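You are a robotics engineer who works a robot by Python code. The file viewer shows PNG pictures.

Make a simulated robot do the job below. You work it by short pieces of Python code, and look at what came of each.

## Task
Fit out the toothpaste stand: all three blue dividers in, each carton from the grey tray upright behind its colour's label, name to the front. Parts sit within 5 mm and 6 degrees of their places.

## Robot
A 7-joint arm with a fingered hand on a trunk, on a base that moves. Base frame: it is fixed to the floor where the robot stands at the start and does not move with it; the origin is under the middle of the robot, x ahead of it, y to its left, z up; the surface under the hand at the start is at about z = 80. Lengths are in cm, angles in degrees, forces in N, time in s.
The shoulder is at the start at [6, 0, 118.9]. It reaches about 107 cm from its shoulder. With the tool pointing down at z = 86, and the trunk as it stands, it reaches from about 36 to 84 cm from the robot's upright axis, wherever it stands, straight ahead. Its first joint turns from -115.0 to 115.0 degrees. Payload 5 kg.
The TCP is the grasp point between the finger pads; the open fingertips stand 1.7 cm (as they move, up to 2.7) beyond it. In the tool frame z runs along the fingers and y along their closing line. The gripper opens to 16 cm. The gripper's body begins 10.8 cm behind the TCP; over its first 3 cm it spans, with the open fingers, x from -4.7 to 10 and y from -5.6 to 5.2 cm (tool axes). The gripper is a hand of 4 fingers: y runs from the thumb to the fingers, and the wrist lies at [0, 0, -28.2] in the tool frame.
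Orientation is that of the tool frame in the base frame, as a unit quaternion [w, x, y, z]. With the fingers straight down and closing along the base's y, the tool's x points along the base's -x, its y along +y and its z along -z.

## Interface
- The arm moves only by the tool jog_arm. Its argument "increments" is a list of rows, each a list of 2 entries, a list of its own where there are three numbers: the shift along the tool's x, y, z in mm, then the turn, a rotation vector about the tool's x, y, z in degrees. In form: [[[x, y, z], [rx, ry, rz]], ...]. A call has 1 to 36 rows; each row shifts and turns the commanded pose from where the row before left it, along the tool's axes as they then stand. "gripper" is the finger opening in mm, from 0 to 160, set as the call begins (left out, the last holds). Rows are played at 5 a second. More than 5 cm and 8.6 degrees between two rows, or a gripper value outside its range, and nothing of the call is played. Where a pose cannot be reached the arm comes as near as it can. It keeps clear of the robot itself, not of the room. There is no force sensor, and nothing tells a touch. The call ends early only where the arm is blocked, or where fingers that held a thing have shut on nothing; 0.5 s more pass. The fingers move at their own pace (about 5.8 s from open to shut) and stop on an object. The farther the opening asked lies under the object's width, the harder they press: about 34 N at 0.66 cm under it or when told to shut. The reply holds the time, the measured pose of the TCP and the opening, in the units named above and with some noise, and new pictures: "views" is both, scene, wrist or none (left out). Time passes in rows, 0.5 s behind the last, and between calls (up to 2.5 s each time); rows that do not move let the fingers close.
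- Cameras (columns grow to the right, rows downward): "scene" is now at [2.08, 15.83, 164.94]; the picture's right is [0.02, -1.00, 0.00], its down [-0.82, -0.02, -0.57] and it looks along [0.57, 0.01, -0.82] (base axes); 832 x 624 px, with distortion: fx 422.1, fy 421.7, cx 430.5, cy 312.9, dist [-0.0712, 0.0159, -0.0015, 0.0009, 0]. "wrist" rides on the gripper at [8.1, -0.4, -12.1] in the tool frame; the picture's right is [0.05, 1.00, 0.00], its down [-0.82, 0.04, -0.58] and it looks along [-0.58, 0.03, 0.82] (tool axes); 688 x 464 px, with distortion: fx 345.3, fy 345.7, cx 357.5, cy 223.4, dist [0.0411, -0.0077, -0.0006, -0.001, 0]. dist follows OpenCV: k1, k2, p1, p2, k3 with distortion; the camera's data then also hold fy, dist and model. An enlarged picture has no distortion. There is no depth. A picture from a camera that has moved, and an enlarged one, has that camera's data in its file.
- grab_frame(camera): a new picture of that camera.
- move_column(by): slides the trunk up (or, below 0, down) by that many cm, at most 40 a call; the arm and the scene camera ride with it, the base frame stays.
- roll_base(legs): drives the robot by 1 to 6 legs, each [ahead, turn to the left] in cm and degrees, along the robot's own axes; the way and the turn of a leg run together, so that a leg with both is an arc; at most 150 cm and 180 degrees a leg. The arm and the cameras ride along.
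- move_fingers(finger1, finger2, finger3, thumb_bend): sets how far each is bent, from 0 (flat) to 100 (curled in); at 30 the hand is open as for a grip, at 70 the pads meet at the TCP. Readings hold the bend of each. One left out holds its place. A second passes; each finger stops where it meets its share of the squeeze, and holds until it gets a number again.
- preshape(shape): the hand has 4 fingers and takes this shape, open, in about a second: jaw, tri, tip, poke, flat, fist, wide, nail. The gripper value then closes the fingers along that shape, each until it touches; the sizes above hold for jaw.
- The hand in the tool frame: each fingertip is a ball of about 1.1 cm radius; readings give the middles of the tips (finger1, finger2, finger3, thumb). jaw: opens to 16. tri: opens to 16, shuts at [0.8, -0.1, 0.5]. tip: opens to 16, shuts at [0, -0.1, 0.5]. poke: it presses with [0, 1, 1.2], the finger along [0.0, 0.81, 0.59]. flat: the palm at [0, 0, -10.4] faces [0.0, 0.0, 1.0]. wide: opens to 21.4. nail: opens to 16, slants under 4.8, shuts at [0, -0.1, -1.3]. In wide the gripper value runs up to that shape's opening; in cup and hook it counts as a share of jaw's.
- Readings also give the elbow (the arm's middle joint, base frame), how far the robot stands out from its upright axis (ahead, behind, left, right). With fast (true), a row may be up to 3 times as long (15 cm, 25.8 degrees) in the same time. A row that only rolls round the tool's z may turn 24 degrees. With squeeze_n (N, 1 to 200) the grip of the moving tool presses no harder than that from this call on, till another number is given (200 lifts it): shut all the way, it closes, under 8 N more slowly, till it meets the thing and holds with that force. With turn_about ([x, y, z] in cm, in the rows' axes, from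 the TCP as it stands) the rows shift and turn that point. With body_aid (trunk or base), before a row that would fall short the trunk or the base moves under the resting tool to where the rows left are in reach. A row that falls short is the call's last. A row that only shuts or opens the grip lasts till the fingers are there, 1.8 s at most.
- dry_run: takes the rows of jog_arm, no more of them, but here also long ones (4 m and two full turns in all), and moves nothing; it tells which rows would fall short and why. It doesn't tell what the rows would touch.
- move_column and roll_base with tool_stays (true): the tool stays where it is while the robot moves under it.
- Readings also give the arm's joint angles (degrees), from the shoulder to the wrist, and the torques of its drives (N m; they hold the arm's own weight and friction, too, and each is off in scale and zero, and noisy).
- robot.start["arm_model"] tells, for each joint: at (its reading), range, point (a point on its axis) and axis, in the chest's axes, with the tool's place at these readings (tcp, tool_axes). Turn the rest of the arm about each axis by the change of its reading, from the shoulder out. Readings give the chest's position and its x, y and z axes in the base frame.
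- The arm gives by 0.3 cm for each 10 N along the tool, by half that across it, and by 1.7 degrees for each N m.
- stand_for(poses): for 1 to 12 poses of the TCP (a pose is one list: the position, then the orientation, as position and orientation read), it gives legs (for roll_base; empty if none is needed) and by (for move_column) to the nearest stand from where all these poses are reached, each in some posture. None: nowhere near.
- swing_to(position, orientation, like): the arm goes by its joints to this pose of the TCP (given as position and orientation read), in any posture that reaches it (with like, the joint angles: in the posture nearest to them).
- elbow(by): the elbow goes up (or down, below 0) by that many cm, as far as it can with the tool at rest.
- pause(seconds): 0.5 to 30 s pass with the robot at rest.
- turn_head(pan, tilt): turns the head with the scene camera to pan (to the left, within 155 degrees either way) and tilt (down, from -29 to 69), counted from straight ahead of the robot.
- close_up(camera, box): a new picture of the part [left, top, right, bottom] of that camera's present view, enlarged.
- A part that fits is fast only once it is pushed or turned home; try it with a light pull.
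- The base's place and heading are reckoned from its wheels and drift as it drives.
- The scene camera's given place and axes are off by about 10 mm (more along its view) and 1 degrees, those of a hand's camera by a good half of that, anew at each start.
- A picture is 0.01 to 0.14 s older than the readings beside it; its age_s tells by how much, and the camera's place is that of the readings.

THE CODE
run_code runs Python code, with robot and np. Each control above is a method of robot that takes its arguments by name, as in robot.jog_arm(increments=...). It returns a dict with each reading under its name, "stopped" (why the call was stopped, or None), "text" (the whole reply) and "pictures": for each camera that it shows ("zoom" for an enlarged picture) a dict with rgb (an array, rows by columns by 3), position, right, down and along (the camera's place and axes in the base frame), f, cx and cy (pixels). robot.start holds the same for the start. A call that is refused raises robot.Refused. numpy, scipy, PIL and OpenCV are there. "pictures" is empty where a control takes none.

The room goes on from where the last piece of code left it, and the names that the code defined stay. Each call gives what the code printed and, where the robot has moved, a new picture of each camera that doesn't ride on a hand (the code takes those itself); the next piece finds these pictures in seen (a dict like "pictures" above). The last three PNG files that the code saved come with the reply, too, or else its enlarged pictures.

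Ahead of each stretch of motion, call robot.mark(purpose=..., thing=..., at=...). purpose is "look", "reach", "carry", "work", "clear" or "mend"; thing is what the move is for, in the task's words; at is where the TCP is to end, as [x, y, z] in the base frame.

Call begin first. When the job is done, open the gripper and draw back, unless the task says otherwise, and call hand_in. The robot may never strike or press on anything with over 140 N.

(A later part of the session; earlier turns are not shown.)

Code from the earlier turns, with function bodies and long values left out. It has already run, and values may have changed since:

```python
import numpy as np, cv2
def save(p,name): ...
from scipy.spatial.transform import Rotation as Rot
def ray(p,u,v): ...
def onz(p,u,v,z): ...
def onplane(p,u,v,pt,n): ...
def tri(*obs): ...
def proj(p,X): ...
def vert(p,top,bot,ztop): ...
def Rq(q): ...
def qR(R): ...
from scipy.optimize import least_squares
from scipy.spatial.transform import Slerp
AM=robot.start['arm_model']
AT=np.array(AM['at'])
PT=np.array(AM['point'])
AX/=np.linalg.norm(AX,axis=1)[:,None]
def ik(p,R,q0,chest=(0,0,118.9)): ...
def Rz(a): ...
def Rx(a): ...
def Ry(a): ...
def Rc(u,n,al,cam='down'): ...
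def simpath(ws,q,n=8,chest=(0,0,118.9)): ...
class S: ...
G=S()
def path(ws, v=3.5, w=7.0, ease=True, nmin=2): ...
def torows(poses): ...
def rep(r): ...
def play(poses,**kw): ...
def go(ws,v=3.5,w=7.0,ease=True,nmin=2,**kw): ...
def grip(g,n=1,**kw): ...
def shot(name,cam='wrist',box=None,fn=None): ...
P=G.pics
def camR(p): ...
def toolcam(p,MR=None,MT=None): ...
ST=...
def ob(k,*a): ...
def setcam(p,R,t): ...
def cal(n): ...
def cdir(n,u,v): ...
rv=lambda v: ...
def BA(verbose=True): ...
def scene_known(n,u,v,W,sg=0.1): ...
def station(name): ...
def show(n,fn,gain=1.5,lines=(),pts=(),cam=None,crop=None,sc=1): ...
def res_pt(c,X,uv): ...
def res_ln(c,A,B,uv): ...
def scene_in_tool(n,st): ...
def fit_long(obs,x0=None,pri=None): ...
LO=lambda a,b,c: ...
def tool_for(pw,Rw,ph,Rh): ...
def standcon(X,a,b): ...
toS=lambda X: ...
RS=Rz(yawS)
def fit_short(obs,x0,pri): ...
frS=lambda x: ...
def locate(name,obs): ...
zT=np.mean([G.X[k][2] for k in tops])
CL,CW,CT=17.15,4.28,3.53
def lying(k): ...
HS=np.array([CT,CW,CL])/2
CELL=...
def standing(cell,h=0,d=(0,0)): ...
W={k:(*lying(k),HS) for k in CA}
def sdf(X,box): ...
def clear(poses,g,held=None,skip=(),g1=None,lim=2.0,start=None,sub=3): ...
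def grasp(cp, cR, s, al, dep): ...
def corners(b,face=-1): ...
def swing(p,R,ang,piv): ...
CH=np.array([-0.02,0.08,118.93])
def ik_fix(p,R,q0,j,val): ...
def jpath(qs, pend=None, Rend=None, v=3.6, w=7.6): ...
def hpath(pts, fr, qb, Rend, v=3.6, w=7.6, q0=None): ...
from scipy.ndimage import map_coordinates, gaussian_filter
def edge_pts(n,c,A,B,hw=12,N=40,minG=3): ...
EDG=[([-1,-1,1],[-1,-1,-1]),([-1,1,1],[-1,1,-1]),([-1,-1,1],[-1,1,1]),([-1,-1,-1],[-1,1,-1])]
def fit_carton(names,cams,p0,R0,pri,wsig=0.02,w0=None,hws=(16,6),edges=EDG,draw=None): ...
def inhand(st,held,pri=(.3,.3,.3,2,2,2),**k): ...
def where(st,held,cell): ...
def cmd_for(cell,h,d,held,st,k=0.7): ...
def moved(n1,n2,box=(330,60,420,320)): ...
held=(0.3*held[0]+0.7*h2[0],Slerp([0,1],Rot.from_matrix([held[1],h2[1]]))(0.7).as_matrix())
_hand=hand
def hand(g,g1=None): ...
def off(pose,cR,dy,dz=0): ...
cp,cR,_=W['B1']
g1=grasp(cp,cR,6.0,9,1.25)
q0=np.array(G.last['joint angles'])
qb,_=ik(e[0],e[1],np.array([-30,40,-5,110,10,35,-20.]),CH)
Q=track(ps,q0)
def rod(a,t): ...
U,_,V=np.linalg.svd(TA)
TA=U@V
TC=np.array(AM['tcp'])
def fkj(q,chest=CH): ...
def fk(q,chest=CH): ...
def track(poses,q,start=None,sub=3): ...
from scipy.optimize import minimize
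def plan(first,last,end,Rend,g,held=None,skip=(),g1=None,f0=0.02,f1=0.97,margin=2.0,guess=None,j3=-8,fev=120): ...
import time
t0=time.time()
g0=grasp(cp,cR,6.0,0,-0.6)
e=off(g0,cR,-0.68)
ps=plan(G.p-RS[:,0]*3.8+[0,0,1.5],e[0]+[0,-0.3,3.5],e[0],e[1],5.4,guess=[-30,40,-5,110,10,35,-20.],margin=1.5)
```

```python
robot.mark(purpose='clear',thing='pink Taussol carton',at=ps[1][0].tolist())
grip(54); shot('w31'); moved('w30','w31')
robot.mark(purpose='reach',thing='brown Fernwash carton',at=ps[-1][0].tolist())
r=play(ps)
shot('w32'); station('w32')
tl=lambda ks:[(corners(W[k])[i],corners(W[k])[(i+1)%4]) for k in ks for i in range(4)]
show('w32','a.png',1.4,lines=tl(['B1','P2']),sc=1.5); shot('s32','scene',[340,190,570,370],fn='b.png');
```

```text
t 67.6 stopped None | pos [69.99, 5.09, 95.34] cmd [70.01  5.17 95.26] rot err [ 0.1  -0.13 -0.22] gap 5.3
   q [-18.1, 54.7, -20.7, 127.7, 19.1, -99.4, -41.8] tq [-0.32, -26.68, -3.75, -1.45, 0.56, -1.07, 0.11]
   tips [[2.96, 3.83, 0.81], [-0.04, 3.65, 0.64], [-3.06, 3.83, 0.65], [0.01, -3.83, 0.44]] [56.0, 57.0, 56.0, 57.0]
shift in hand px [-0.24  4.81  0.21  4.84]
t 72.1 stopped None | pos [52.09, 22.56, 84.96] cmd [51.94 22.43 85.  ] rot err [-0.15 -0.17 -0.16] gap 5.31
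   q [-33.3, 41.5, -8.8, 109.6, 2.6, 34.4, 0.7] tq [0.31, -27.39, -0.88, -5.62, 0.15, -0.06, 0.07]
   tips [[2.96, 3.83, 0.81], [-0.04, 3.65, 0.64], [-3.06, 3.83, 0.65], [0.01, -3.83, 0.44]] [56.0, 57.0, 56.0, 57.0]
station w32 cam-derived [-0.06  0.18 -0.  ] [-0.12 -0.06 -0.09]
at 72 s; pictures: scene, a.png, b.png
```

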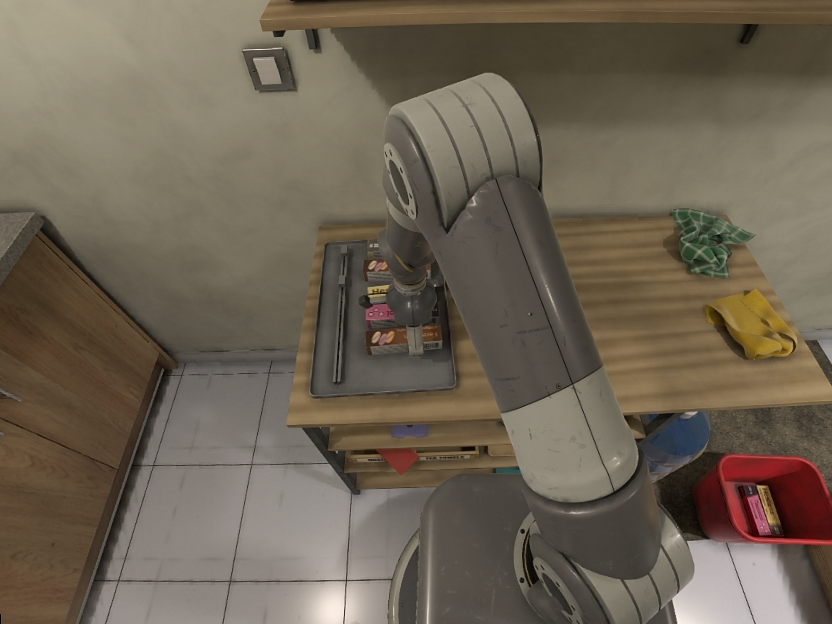

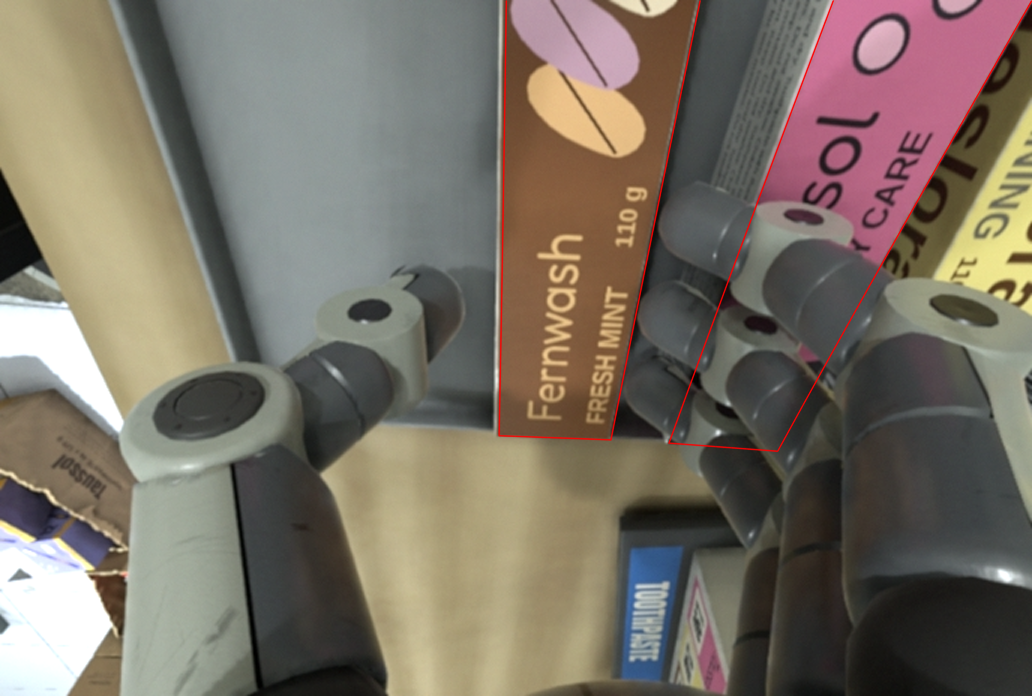

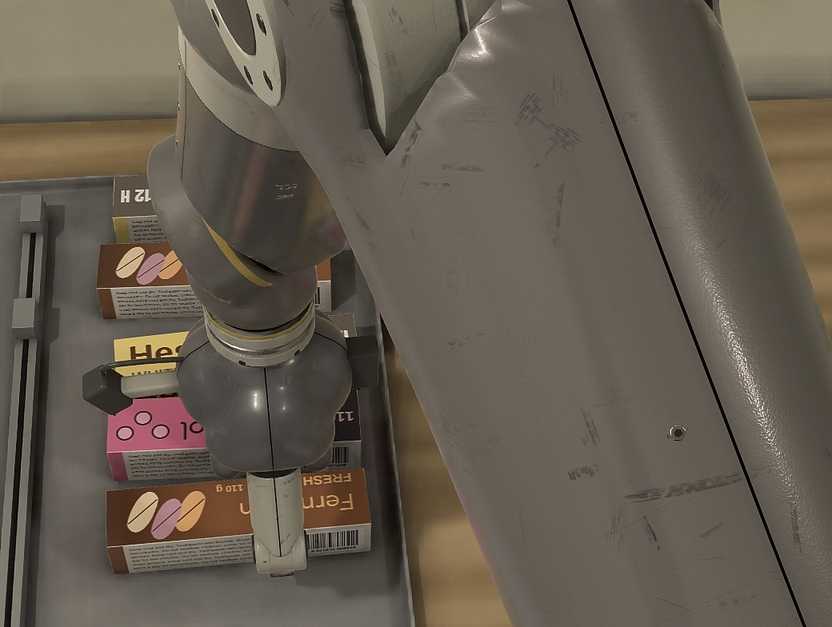

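```python
ps=[off(grasp(cp,cR,6.0,al,dep),cR,dy) for al,dep,dy in ((0,-0.45,-0.85),(0,-0.45,-1.6),(0,-0.45,-2.4),(0,-0.45,-2.9),(0,-0.42,-2.8),(2,-0.1,-2.45),(6,0.6,-2.35),(9,1.25,-2.33))]
print(clear(ps,5.4,skip=['B1']))
robot.mark(purpose='reach',thing='brown Fernwash carton',at=ps[-1][0].tolist())
r=play(ps)
W['B1']=(cp+cR[:,1]*-2.3,cR,HS)
shot('w33'); station('w33'); show('w33','a.png',1.4,lines=tl(['B1','P2']),sc=1.5);
```

```text
{'P2': (0.14, 'f3nail', 0), 'table': (0.69, 'f3', 7)}
t 74.2 stopped None | pos [50.19, 22.14, 83.15] cmd [50.32 22.13 83.14] rot err [-0.22 -0.11  0.09] gap 5.36
   q [-19.4, 41.6, 2.8, 114.5, 11.0, 26.1, -8.9] tq [0.25, -26.01, 0.55, -4.77, 0.2, 0.03, 0.02]
   tips [[2.96, 3.83, 0.81], [-0.04, 3.65, 0.64], [-3.06, 3.83, 0.65], [0.01, -3.83, 0.44]] [56.0, 57.0, 56.0, 57.0]
station w33 cam-derived [ 0.06  0.09 -0.04] [-0.15 -0.19  0.14]
at 74 s; pictures: scene, a.png
```

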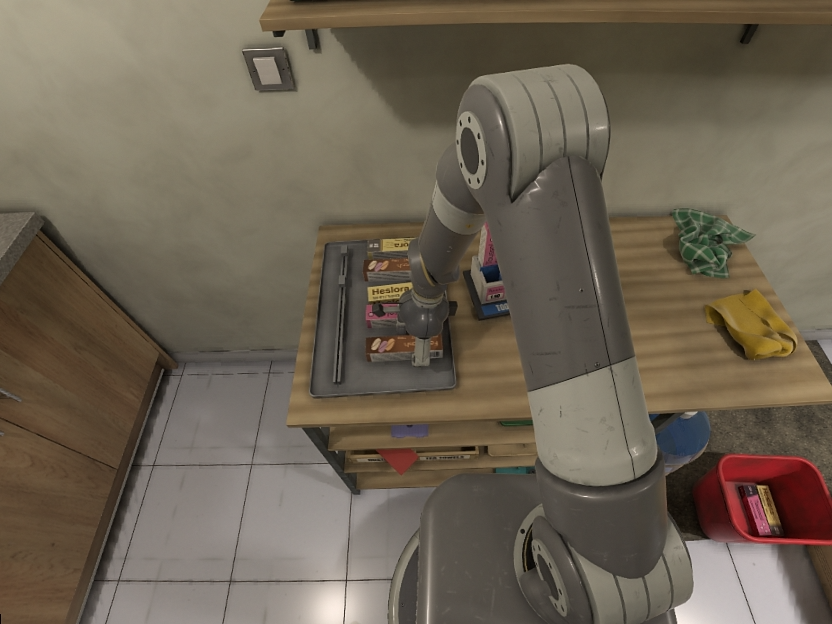

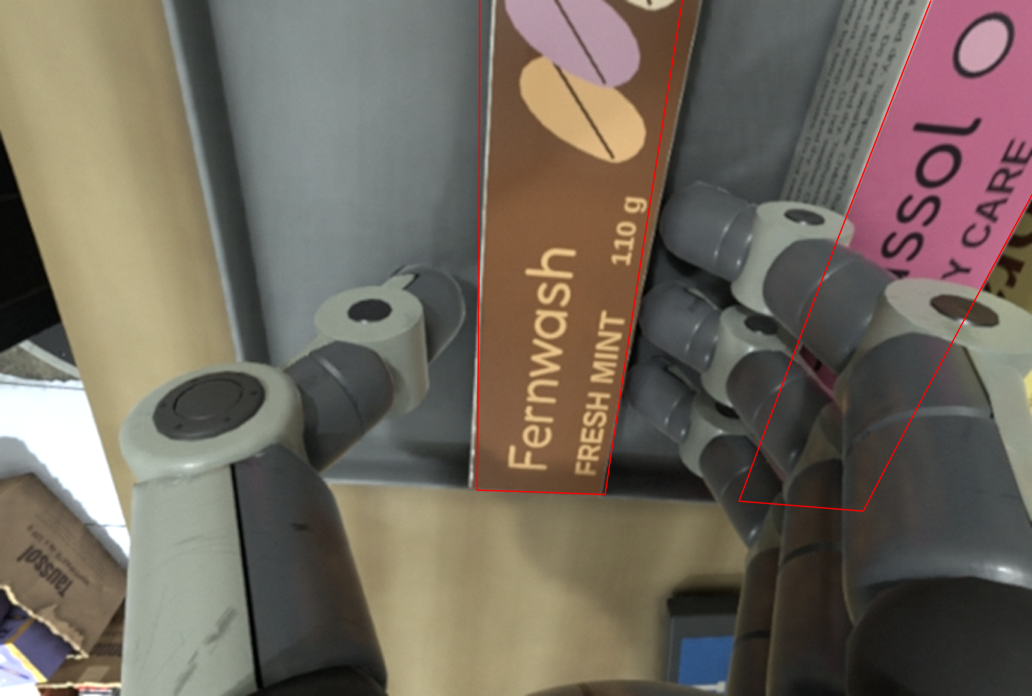

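```python
CW=4.32
r=grip(35,squeeze_n=28)
held=g1[2]
shot('w34'); held=inhand('w34',held,pri=(.05,.4,.4,3,.3,.5),wsig=0.1,hws=(24,8))
ph,Rh=tool_for(*standing('RR',7.6,(.1,-.1)),*held)
ps=plan(G.p+[0,0,5],ph+RS@[-3,0,1.3],ph,Rh,4.0,held,skip=['B1'],f1=0.9,margin=2.0,guess=[0,40,0,130,5,-90,-70.],j3=-15)
```

```text
t 75.5 stopped None | pos [50.19, 22.14, 83.1] cmd [50.32 22.13 83.14] rot err [-0.21 -0.11  0.01] gap 4.0
   q [-19.3, 41.7, 2.8, 114.5, 11.1, 26.0, -8.9] tq [-0.7, -27.01, 0.58, -5.18, 0.15, 0.09, 0.05]
   tips [[3.09, 2.97, 0.74], [-0.01, 2.96, 0.54], [-3.02, 2.92, 0.59], [-0.03, -3.08, 0.35]] [60.0, 61.0, 61.0, 60.0]
station w34 cam-derived [ 0.08  0.1  -0.09] [-0.11 -0.19  0.07]
n 81 med res 0.2 d [-0.    0.16  0.06  2.06 -1.2  -0.69  0.05  0.  ] sd [0.05 0.01 0.06 0.05 0.21 0.53 0.02 0.05]
x [ 0.9  -1.62  1.36 -0.05  0.24] rows 21 mid [ 63.15   2.44 101.46] 
 qmax [  2.76  42.49   2.8  135.76  11.1   29.22  -8.6 ] qmin [-22.21  17.19 -15.52 114.5   -9.86 -87.18 -51.38] 
 dq [3.45 5.18 2.27 3.07 2.43 8.67 3.07] end [  2.76  42.49 -14.66 125.55  -5.05 -87.18 -51.38]
 clear {'P2': (0.98, 'f3', 0), 'table': (0.19, 'carton', 0), 'RL': (2.24, 'carton', 12), 'd1': (1.73, 'carton', 14), 'd2': (1.09, 'carton', 20), 'dL': (2.5, 'carton', 20)}
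  every row is in reach
at 76 s; pictures: scene, a.png
```

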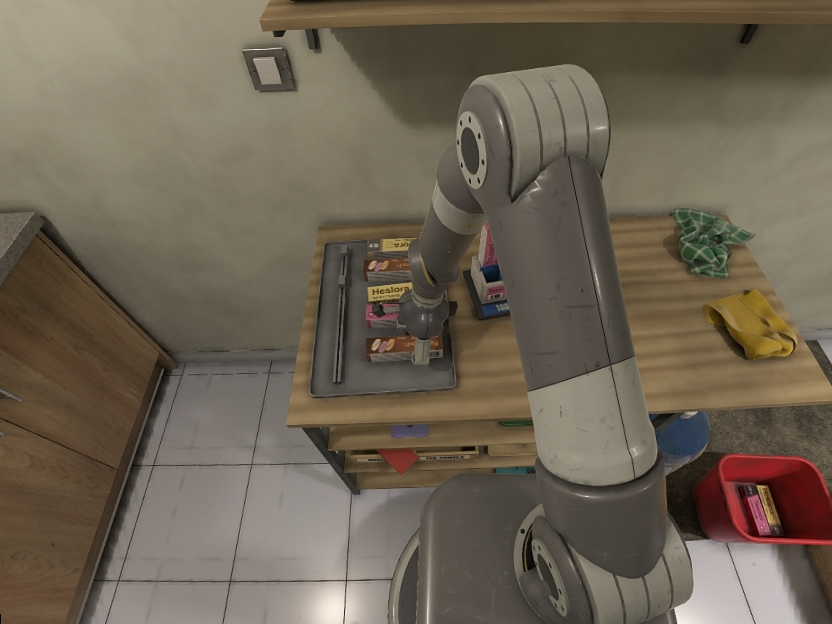

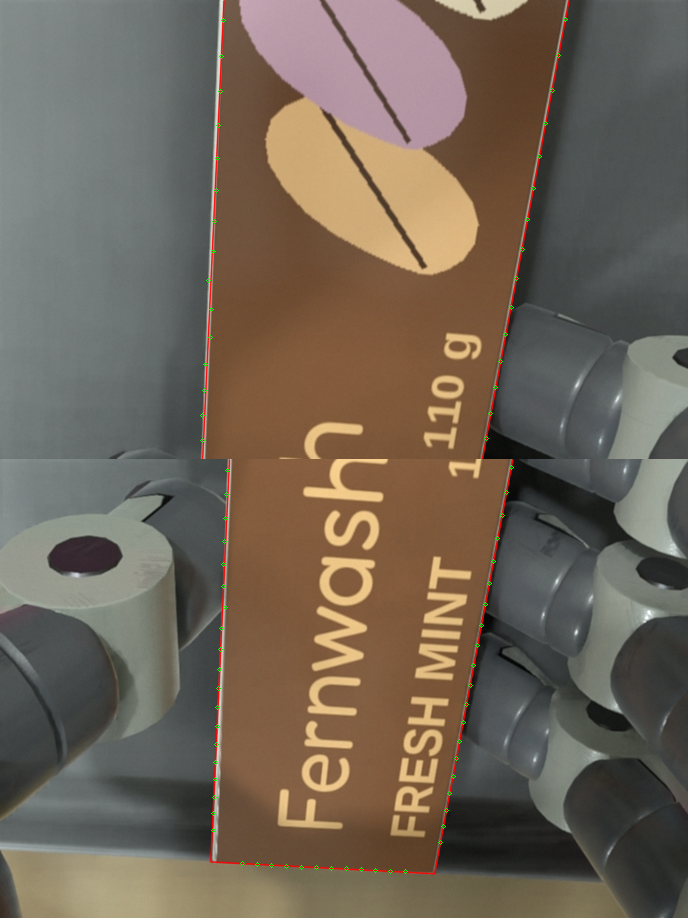

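```python
def ontray(st,held):
    # the carton lies flat: take height and tilt from the tray, the rest from its edges
    t,R=ST[st]; cp=t+R@held[0]; u=R@held[1][:,2]; u[2]=0; u/=np.linalg.norm(u); cp[2]=zT-CT/2+0.05; n=np.array([0,0,1.]); cR=np.stack([-n,np.cross(u,-n),u],1)
    ns=[st+'a',st+'b']; a,b,x=fit_carton(ns,[toolcam(P[n]) for n in ns],R.T@(cp-t),R.T@cR,np.array([.001,.3,.3,3,.002,.002]),wsig=0.2,hws=(12,6),edges=EDG[:3]); return a,b
def slip(s1,s2,held):
    O=[]
    for sfx in 'ab':
        c=toolcam(P[s1+sfx]); ims=[]
        for s in (s1,s2):
            g=np.log(cv2.cvtColor(P[s+sfx]['rgb'],cv2.COLOR_RGB2GRAY).astype(np.float32)+8); ims.append(gaussian_filter(g,1.2)-gaussian_filter(g,6))
        m=np.zeros(ims[0].shape,np.uint8); q=proj(c,[held[0]+held[1]@(np.array([CT/2,CW/2-0.4,CL/2-0.8])*k) for k in ([-1,-1,1],[-1,1,1],[-1,1,-0.9],[-1,-1,-0.9])]); cv2.fillPoly(m,[q.astype(np.int32)],255); m[:14]=0; m[-14:]=0
        ims=[np.clip(128+35*i/i[m>0].std(),0,255).astype(np.uint8) for i in ims]
        p0=cv2.goodFeaturesToTrack(ims[0],60,0.08,10,mask=m,blockSize=9)
        if p0 is None: continue
        p1,ok,err=cv2.calcOpticalFlowPyrLK(ims[0],ims[1],p0,None,winSize=(25,25),maxLevel=2)
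        for a,b,o,e in zip(p0[:,0],p1[:,0],ok[:,0],err[:,0]):
            if o and e<25: O.append((c,held[1].T@(onplane(c,*a,held[0]-held[1][:,0]*CT/2,held[1][:,0])-held[0]),b))
    def f(x): return np.r_[np.concatenate([proj(c,held[0]+held[1]@(x[:3]+rv(x[3:])@X))[0]-b for c,X,b in O])/0.4,x/[.3,.3,.3,3,2,2]]
    s=least_squares(f,np.zeros(6),loss='cauchy',f_scale=2); print('slip n',len(O),s.x,'sd',np.sqrt(np.diag(np.linalg.pinv(s.jac.T@s.jac))),'res',np.median(np.abs(s.fun)).round(2))
    return held[0]+held[1]@s.x[:3],held[1]@rv(s.x[3:])
held=ontray('w34',held)
robot.mark(purpose='carry',thing='brown Fernwash carton',at=(ph-[0,0,7.6]).tolist())
r=play(ps); del W['B1']
def look(st):
    shot(st); shot(st+'a',box=[240,0,510,180]); shot(st+'b',box=[230,170,500,350]); station(st)
look('w35'); h1=slip('w34','w35',held); h2=inhand('w35',h1,wsig=0.001)
where('w35',held,'RR'); where('w35',h1,'RR'); where('w35',h2,'RR'); show('w35','b.png'); shot('s35','scene',[450,180,590,320],fn='c.png');
```

```text
n 81 med res 0.4 d [-0.   -0.    0.07 -0.28 -0.   -0.    0.04  0.  ] sd [0.   0.   0.03 0.04 0.   0.   0.01 0.05]
t 80.3 stopped None | pos [72.41, -4.7, 102.99] cmd [ 72.48  -4.65 103.02] rot err [-0.3  -0.25 -0.26] gap 3.93
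   q [1.2, 42.7, -16.2, 126.0, -3.8, -88.3, -50.7] tq [-0.13, -27.27, -1.97, -4.9, 0.57, -1.39, 0.17]
   tips [[3.09, 2.97, 0.74], [0.06, 2.86, 0.6], [-2.99, 2.73, 0.58], [0.01, -3.19, 0.34]] [60.0, 61.0, 61.0, 60.0]
station w35 cam-derived [-0.21  0.01 -0.03] [-0.22 -0.29 -0.28]
slip n 80 [-0.01 -0.03 -0.01 -0.06  0.33  0.05] sd [0.01 0.   0.   0.01 0.04 0.1 ] res 0.09
station w35 cam-derived [-0.21  0.01 -0.03] [-0.22 -0.29 -0.28]
n 81 med res 0.65 d [ 0.03 -0.   -0.03  0.13 -0.87 -0.65 -0.   -0.  ] sd [0.02 0.01 0.06 0.07 0.36 0.5  0.   0.05]
bottom off [-0.23 -0.19  7.65] tilt [-0.5   1.19  0.41]
bottom off [-0.28 -0.24  7.65] tilt [-0.55  1.52  0.46]
bottom off [-0.12 -0.22  7.62] tilt [-0.43  0.65 -0.19]
at 80 s; pictures: scene, a.png, b.png, c.png
```

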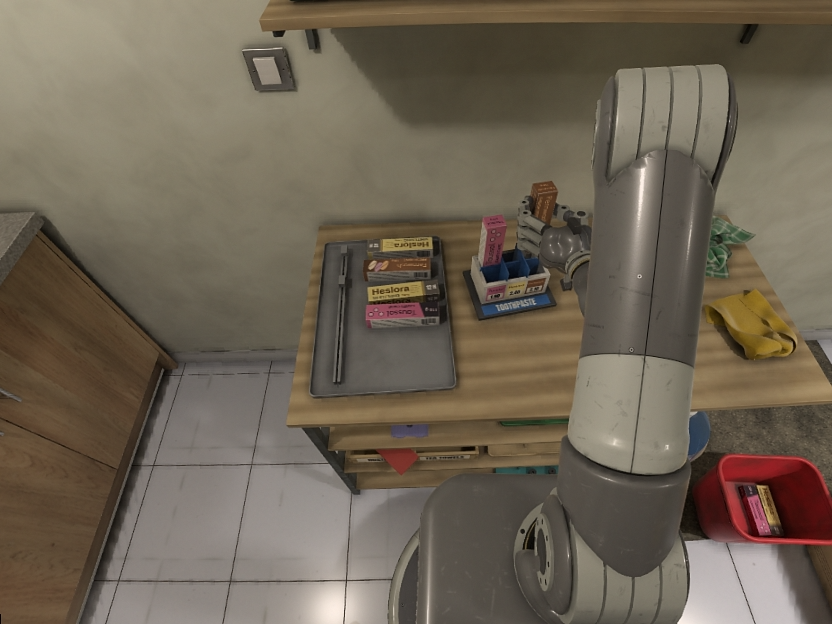

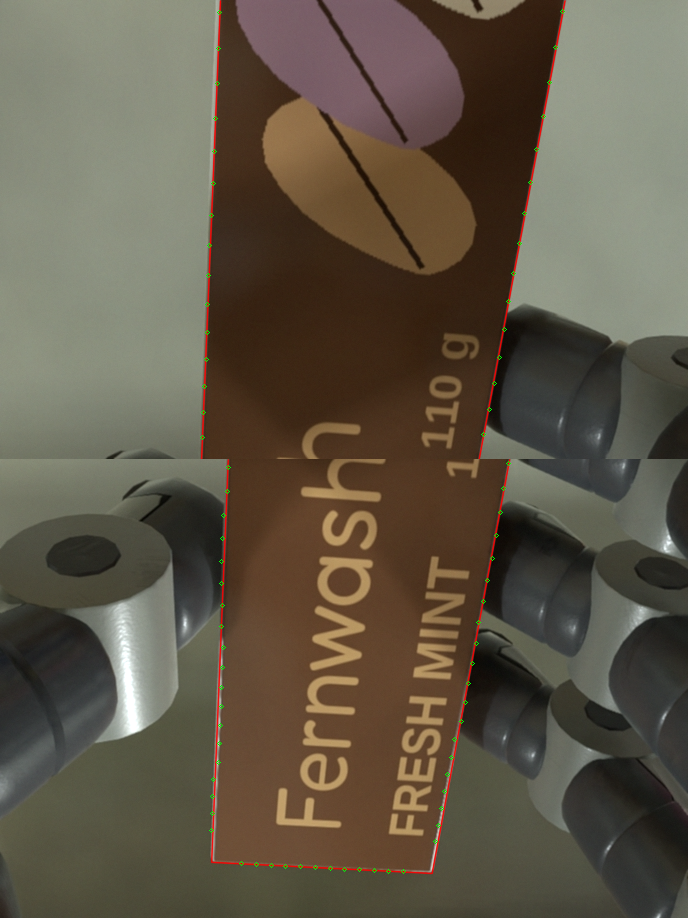

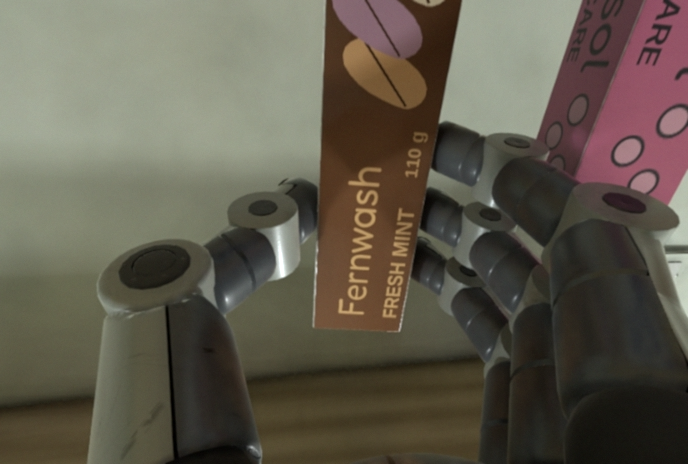

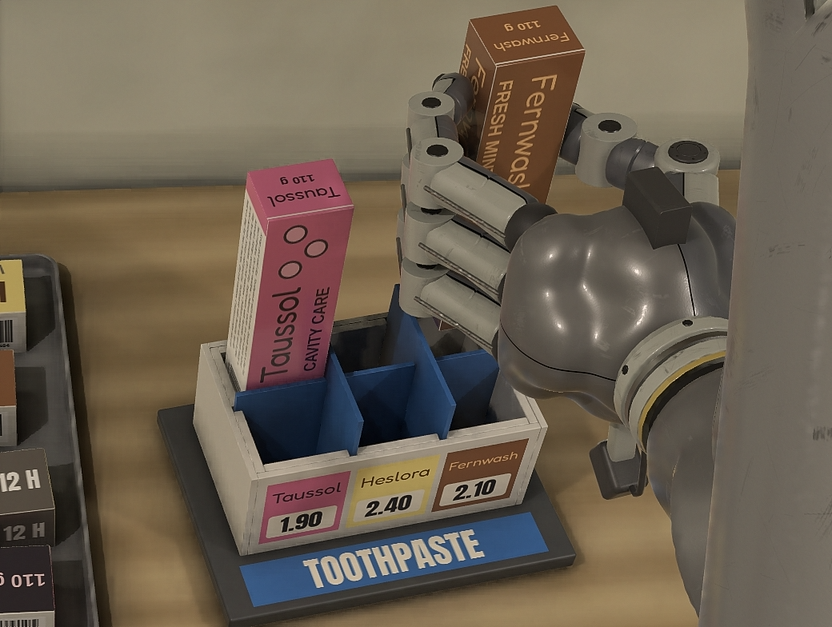

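```python
t,R=ST['w35']
for h in (h1,h2): print(proj(cal('s35'),corners((t+R@h[0],R@h[1]))).ravel())
print('seen 585 50, 487 67, 440 331; RL',proj(cal('s35'),corners(W['RL']))[:2].ravel(),'seen 354 205, 266 219')
mix=lambda a,b,k:((1-k)*a[0]+k*b[0],Slerp([0,1],Rot.from_matrix([a[1],b[1]]))(k).as_matrix())
held=mix(h1,h2,0.5)
def enter(cell,held,st):
    sx=1 if cell[0]=='R' else -1; sy={'L':1,'M':0,'R':-1}[cell[1]]; h0=-CELL[cell][2]
    return [cmd_for(cell,h0+h,(a*sx,b*sy),held,st) for h,a,b in ((3.15,.15,.15),(2.25,.17,.15),(1.45,.17,.05),(0.85,.12,0),(0.4,-.02,-.02),(-0.05,-.02,-.02),(-0.65,-.02,-.02))]
r=play(enter('RR',held,'w35')); look('w36'); moved('w35','w36'); where('w36',held,'RR'); shot('s36','scene',[450,180,590,320],fn='c.png');
```

```text
[585.12  44.42 496.73  59.51 438.07 325.71 514.42 311.46]
[585.93  47.18 497.18  61.46 436.04 324.05 512.59 310.6 ]
seen 585 50, 487 67, 440 331; RL [353.04 206.81 268.31 220.78] seen 354 205, 266 219
t 82.1 stopped None | pos [72.4, -4.47, 98.6] cmd [72.4  -4.51 98.58] rot err [-0.14 -0.14 -0.04] gap 3.93
   q [3.8, 49.9, -12.9, 123.5, 0.5, -94.6, -51.1] tq [0.23, -27.6, -1.66, -3.27, 0.53, -1.41, 0.15]
   tips [[3.09, 2.97, 0.74], [0.06, 2.86, 0.6], [-2.99, 2.73, 0.58], [0.01, -3.19, 0.34]] [60.0, 61.0, 61.0, 60.0]
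station w36 cam-derived [-0.19  0.03 -0.03] [-0.11 -0.19 -0.1 ]
shift in hand px [-0.25 -0.08  0.07  0.45]
bottom off [0.   0.06 3.23] tilt [0.04 0.01 0.08]
at 82 s; pictures: scene, c.png
```

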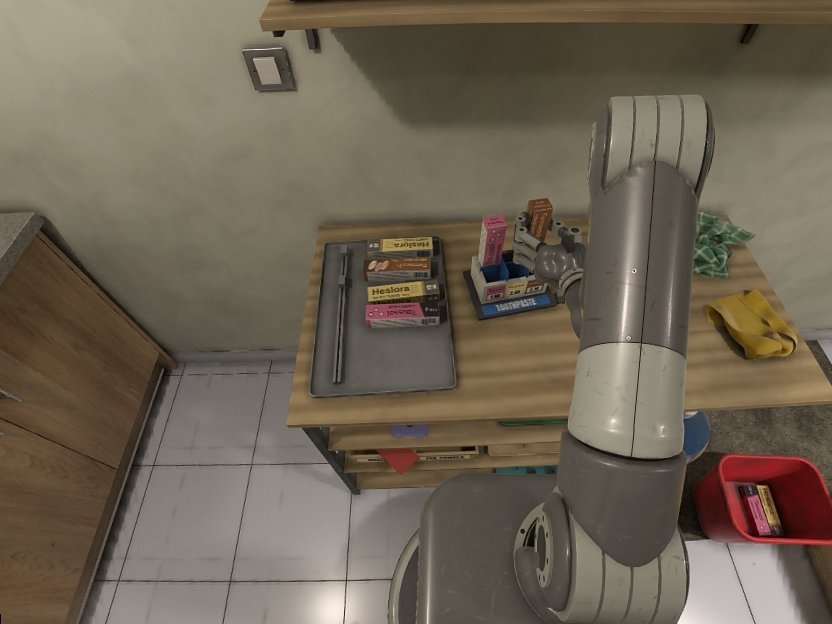

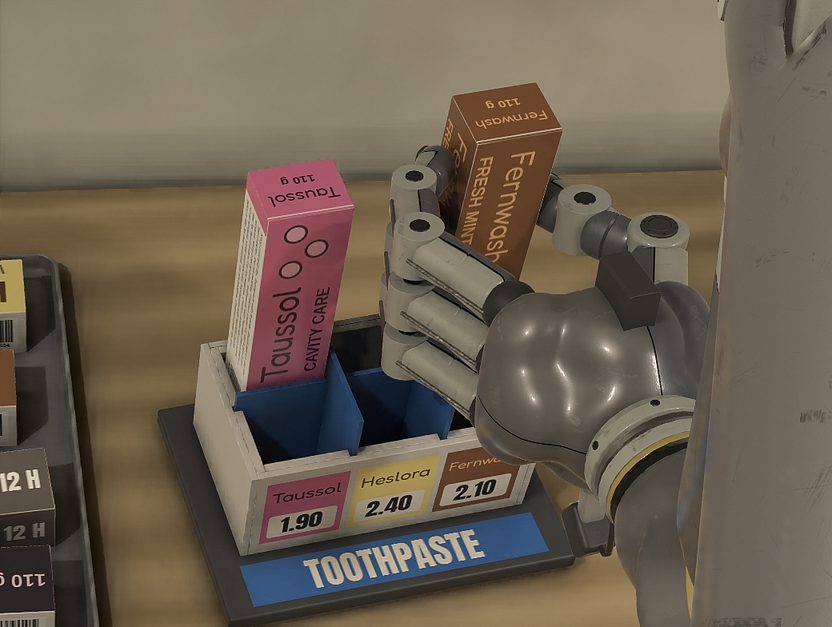

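```python
r=go([(G.p+RS@[0,-0.03,-3.27],None)],v=0.9)
look('w37'); moved('w36','w37'); where('w37',held,'RR'); W['RR']=(*standing('RR'),HS)
RT=Rz(5.6); c0=np.array([86.9,17.3,80.6])
W['rimR']=(c0+RT@[-24,0.25,0],RT,np.array([24,0.25,0.7])); W['rimF']=(c0+RT@[-0.25,15,0],RT,np.array([0.25,15,0.7]))
def grasp(cp,cR,s,al,dep,roll=0):
    Rl=Rz(roll)@Rc([0,0,1],[-1,0,0],al); pl=np.array([-CT/2+dep,0.1,CL/2-s])-0.58*Rl[:,2]
    return cp+cR@pl,cR@Rl,(Rl.T@(-pl),Rl.T)
cp,cR,_=W['Y2']; piv=cp-cR[:,2]*CL/2
one=lambda q,g,**k:{a:v[:2] for a,v in clear([q[:2]],g,start=q[:2],sub=1,lim=1,**k).items()}
for dep in (-0.6,-0.3,0):
    g0=grasp(cp,cR,1.15,7,dep,5); print(dep,[(dy,one(off(g0,cR,dy),5.4)) for dy in (0.2,0.4,0.6)])
for ang in (3,4,5,6):
    g1=grasp(*swing(cp,cR,ang,piv),1.15,7,1.35,5); print(ang,one(g1,5.4,skip=['Y2']),one(g1,4.0,skip=['Y2']))
print(g1[0],g1[1][:,2],ik_fix(g1[0],g1[1],np.array([-15,70,-5,40,10,70,-20.]),2,-8))
```

```text
t 83.3 stopped None | pos [72.28, -4.55, 95.61] cmd [72.4  -4.54 95.31] rot err [-0.08 -0.46  0.13] gap 3.91
   q [5.1, 54.6, -11.4, 121.1, 2.4, -97.3, -51.6] tq [-0.35, -24.46, -1.68, -1.63, 0.08, -0.39, 0.09]
   tips [[3.09, 2.97, 0.74], [0.06, 2.86, 0.6], [-2.99, 2.73, 0.58], [0.01, -3.19, 0.34]] [60.0, 61.0, 61.0, 60.0]
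station w37 cam-derived [-0.05  0.03  0.35] [-0.19 -0.33 -0.1 ]
shift in hand px [ 0.27  1.38 -0.28  0.94]
bottom off [0.   0.01 0.15] tilt [-0.   -0.14  0.14]
-0.6 [(0.2, {'Y2': (0.22, 'th'), 'B2': (-0.03, 'thnail')}), (0.4, {'Y2': (0.03, 'th'), 'B2': (0.16, 'thnail')}), (0.6, {'Y2': (-0.16, 'th'), 'B2': (0.36, 'thnail')})]
-0.3 [(0.2, {'Y2': (0.17, 'th'), 'B2': (-0.07, 'thnail')}), (0.4, {'Y2': (-0.03, 'th'), 'B2': (0.13, 'thnail')}), (0.6, {'Y2': (-0.23, 'th'), 'B2': (0.33, 'thnail')})]
0 [(0.2, {'Y2': (0.17, 'th'), 'B2': (-0.07, 'thnail')}), (0.4, {'Y2': (-0.03, 'th'), 'B2': (0.13, 'thnail')}), (0.6, {'Y2': (-0.23, 'th'), 'B2': (0.33, 'thnail')})]
3 {'B2': (0.07, 'th'), 'table': (0.69, 'th'), 'rimR': (0.12, 'f3'), 'rimF': (0.03, 'f3')} {'B2': (0.53, 'thm'), 'table': (0.78, 'th'), 'rimR': (0.07, 'f3'), 'rimF': (0.14, 'f3nail')}
4 {'B2': (0.34, 'th'), 'table': (0.69, 'th'), 'rimR': (0.16, 'f3'), 'rimF': (0.02, 'f3')} {'B2': (0.75, 'thm'), 'table': (0.78, 'th'), 'rimR': (0.09, 'f3'), 'rimF': (0.05, 'f3')}
5 {'B2': (0.58, 'thm'), 'table': (0.69, 'th'), 'rimR': (0.2, 'f3'), 'rimF': (0.03, 'f3')} {'B2': (1.0, 'thm'), 'table': (0.78, 'th'), 'rimR': (0.13, 'f3'), 'rimF': (-0.02, 'f3')}
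6 {'B2': (0.82, 'thm'), 'table': (0.69, 'th'), 'rimR': (0.32, 'f3'), 'rimF': (0.11, 'f3')} {'table': (0.78, 'th'), 'rimR': (0.17, 'f3'), 'rimF': (-0.03, 'f3')}
[82.93 20.72 83.04] [ 0.06  0.14 -0.99] (array([-14.65,  81.44,  -8.  ,  29.1 ,  -5.41,  76.68, -25.08]), np.float64(1.6296684813481312e-12))
at 83 s; pictures: scene, 220_zoom.png, 221_zoom.png
```

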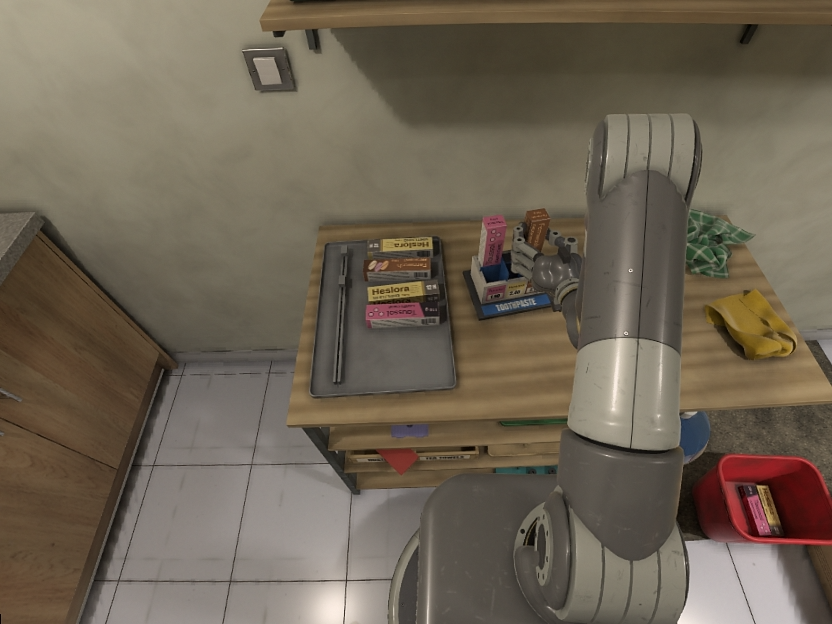

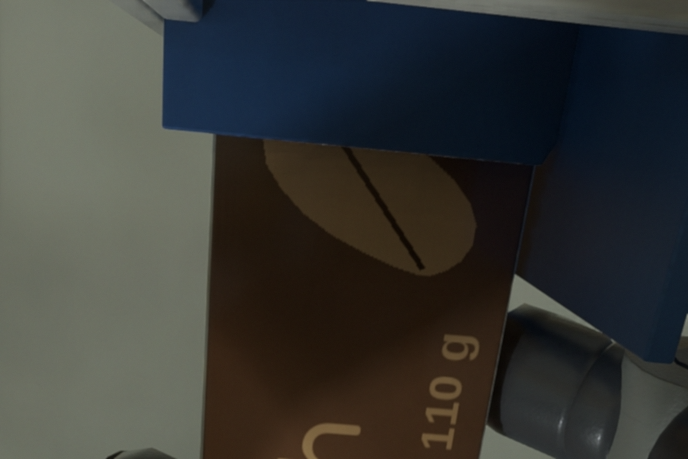

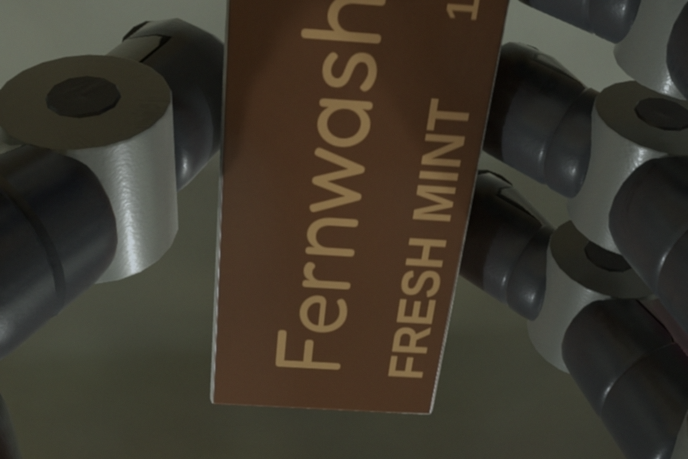

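```python
g0=grasp(cp,cR,1.15,5,-0.2,6); e=off(g0,cR,0.33); print(one(e,5.4))
g1=grasp(*swing(cp,cR,3.8,piv),1.15,5,1.22,6); print(one(g1,5.4,skip=['Y2']),one(g1,4.0,skip=['Y2']),ik_fix(g1[0],g1[1],np.array([-15,70,-5,40,10,70,-20.]),2,-8))
ps=plan(G.p-RS[:,0]*4.2+[0,0,2],e[0]+[-0.3,-0.2,4.5],e[0]+[0,0,1.2],e[1],5.4,guess=[-15,80,-5,35,0,75,-25.],margin=1.8,fev=200)
for p,R in ps: print(p,R[:,2])
```

```text
{'Y2': (0.03, 'th'), 'B2': (0.06, 'thnail')}
{'B2': (0.26, 'th'), 'table': (0.75, 'th'), 'rimR': (0.42, 'f3'), 'rimF': (0.32, 'f3')} {'B2': (0.69, 'thm'), 'table': (0.86, 'th'), 'rimR': (0.35, 'f3'), 'rimF': (0.34, 'f3')} (array([-16.14,  76.87,  -8.  ,  38.14,  -5.09,  69.68, -19.84]), np.float64(6.58720569993665e-12))
x [-3.25  0.47  1.    1.13  2.4 ] rows 22 mid [61.84  8.18 97.21] 
 qmax [  6.54  71.82  -0.97 139.64   2.4   67.89 -15.52] qmin [-17.95  22.63 -12.24  44.39  -5.06 -98.98 -51.6 ] 
 dq [ 2.83  8.87  1.74 14.73  1.73 11.51  3.04] end [-16.75  71.82  -7.96  44.39  -5.06  67.89 -15.52]
 clear {'dL': (1.97, 'f1', 0), 'd1': (1.4, 'f1m', 0), 'd2': (0.77, 'f1', 0), 'RL': (1.39, 'f3', 0), 'RR': (0.4, 'f1', 0), 'B2': (0.54, 'thnail', 21), 'Y2': (0.46, 'th', 21), 'rimR': (2.95, 'f3', 21)}
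  every row is in reach
[71.38 -4.85 95.85] [ 0.96  0.24 -0.16]
[69.17 -5.43 97.03] [ 0.96  0.24 -0.17]
[66.72 -5.09 97.31] [ 0.95  0.22 -0.22]
[65.49 -3.97 97.31] [ 0.94  0.2  -0.28]
[64.61 -2.68 97.3 ] [ 0.92  0.19 -0.35]
[63.92 -1.28 97.29] [ 0.89  0.18 -0.41]
[63.35  0.19 97.28] [ 0.86  0.16 -0.48]
[62.89  1.71 97.27] [ 0.82  0.15 -0.55]
[62.5   3.28 97.26] [ 0.78  0.14 -0.61]
[62.2   4.89 97.24] [ 0.73  0.13 -0.67]
[61.98  6.52 97.23] [ 0.67  0.12 -0.73]
[61.84  8.18 97.21] [ 0.61  0.11 -0.78]
[61.98  9.89 97.15] [ 0.55  0.1  -0.83]
[63.96 11.87 96.71] [ 0.48  0.09 -0.87]
[66.81 13.65 96.04] [ 0.42  0.08 -0.9 ]
[69.76 15.19 95.25] [ 0.37  0.08 -0.92]
[72.74 16.6  94.33] [ 0.32  0.08 -0.94]
[75.71 17.91 93.24] [ 0.28  0.08 -0.96]
[78.58 19.14 91.85] [ 0.22  0.08 -0.97]
[81.02 20.2  89.74] [ 0.16  0.09 -0.98]
[81.53 20.5  87.16] [ 0.11  0.09 -0.99]
[81.58 20.54 85.79] [ 0.1   0.1  -0.99]
at 83 s; pictures: scene
```

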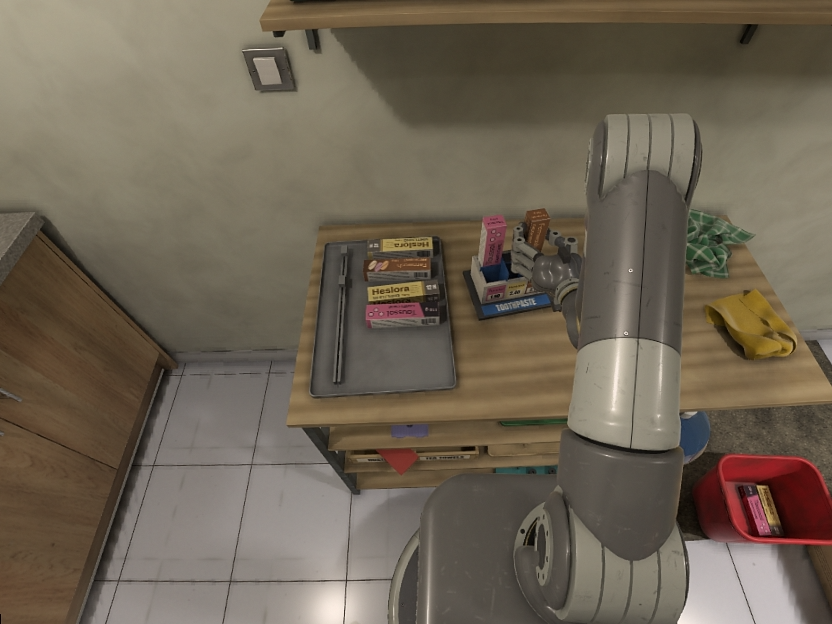

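```python
robot.mark(purpose='clear',thing='brown Fernwash carton',at=ps[1][0].tolist())
grip(54)
robot.mark(purpose='reach',thing='yellow Heslora carton',at=g1[0].tolist())
r=play(ps)
look('w38'); show('w38','a.png',1.3,lines=tl(['B2','Y2']),sc=1.5); shot('s38','scene',[400,190,570,320],fn='b.png');
```

```text
t 84.4 stopped None | pos [72.2, -4.51, 95.22] cmd [72.4  -4.54 95.31] rot err [-0.06 -0.14 -0.12] gap 5.4
   q [5.1, 54.7, -11.4, 121.2, 2.4, -97.2, -51.7] tq [-0.64, -28.38, -1.9, -2.62, 0.34, -1.23, 0.08]
   tips [[2.98, 3.69, 0.51], [-0.02, 3.84, 0.57], [-3.01, 3.8, 0.64], [0.04, -3.9, 0.36]] [57.0, 57.0, 56.0, 56.0]
t 89.5 stopped None | pos [81.48, 20.45, 85.79] cmd [81.58 20.54 85.79] rot err [ 0.05 -0.12 -0.27] gap 5.43
   q [-17.3, 71.5, -9.2, 45.1, -3.6, 67.5, -15.7] tq [-0.58, -38.4, -1.81, -10.6, 0.13, -0.09, 0.1]
   tips [[3.02, 3.8, 0.57], [-0.02, 3.84, 0.57], [-3.01, 3.8, 0.64], [0.04, -3.9, 0.36]] [56.0, 56.0, 56.0, 56.0]
station w38 cam-derived [-0.18  0.1   0.04] [ 0.02 -0.02 -0.36]
at 89 s; pictures: scene, a.png, b.png
```

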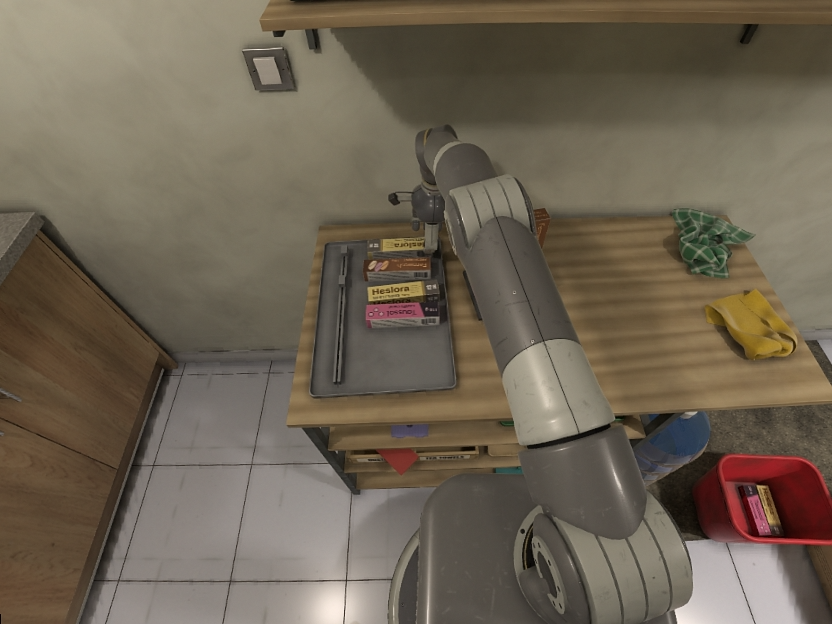

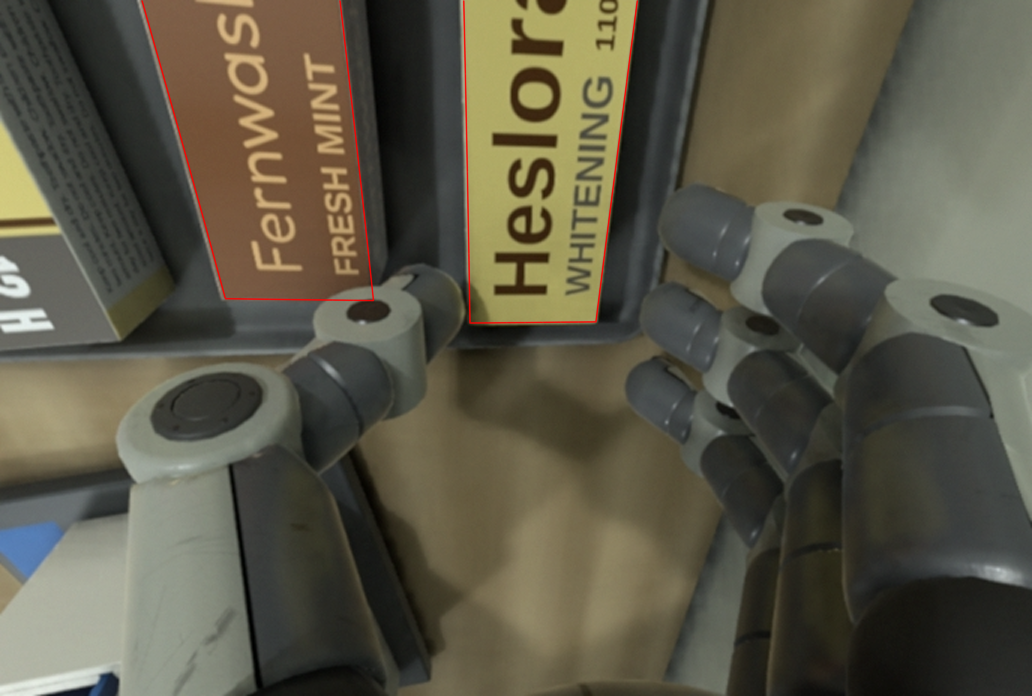

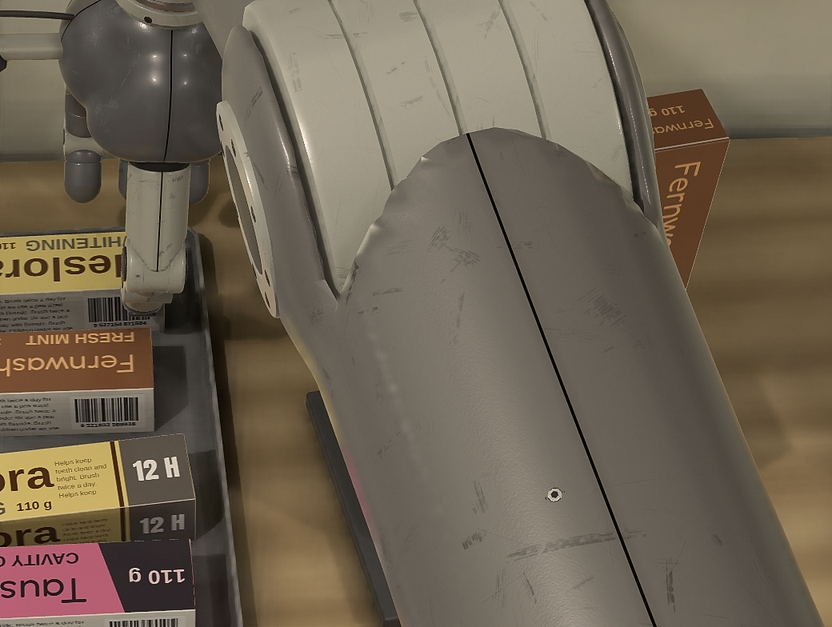

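```python
def gp(ang,dep,dy,s=1.15,al=5,roll=6):
    a,b=swing(cp,cR,ang,piv); return off(grasp(a,b,s,al,dep,roll),b,dy)
ps=[gp(0,-0.8,0.42),gp(0,-0.2,0.42),gp(1.8,-0.15,0.45),gp(3.9,-0.1,0.45),gp(3.9,0,0.35),gp(3.9,0.6,0.1),gp(3.9,1.22,0.08)]
print(clear(ps,5.4,skip=['Y2']))
r=play(ps)
W['Y2']=(*swing(cp,cR,3.9,piv),HS)
look('w39'); show('w39','b.png',1.3,lines=tl(['B2','Y2']),sc=1.5); h=ontray('w39',g1[2]); print(h[0]+h[1]@[0,0,CL/2],np.degrees(Rot.from_matrix(g1[2][1].T@h[1]).as_rotvec()))
```

```text
{'B2': (0.15, 'thnail', 1), 'rimR': (0.42, 'f3', 6), 'rimF': (0.32, 'f3', 6), 'table': (0.75, 'th', 6)}
t 91.2 stopped None | pos [82.28, 20.6, 83.22] cmd [82.42 20.65 83.17] rot err [-0.07  0.11 -0.43] gap 5.44
   q [-16.3, 77.0, -8.4, 37.9, -4.8, 69.8, -19.6] tq [-0.71, -39.39, -0.71, -10.16, 0.22, -0.1, 0.12]
   tips [[3.02, 3.8, 0.57], [-0.02, 3.84, 0.57], [-3.01, 3.8, 0.64], [0.04, -3.9, 0.36]] [56.0, 56.0, 56.0, 56.0]
station w39 cam-derived [ 0.07  0.06 -0.06] [-0.08  0.04 -0.45]
n 56 med res 0.12 d [-0.   -0.11  0.16 -0.18 -0.   -0.    0.07  0.  ] sd [0.   0.   0.03 0.06 0.   0.   0.   0.05]
[-1.35 -0.23  0.95] [-0.18  0.04  0.06]
at 91 s; pictures: scene, b.png
```

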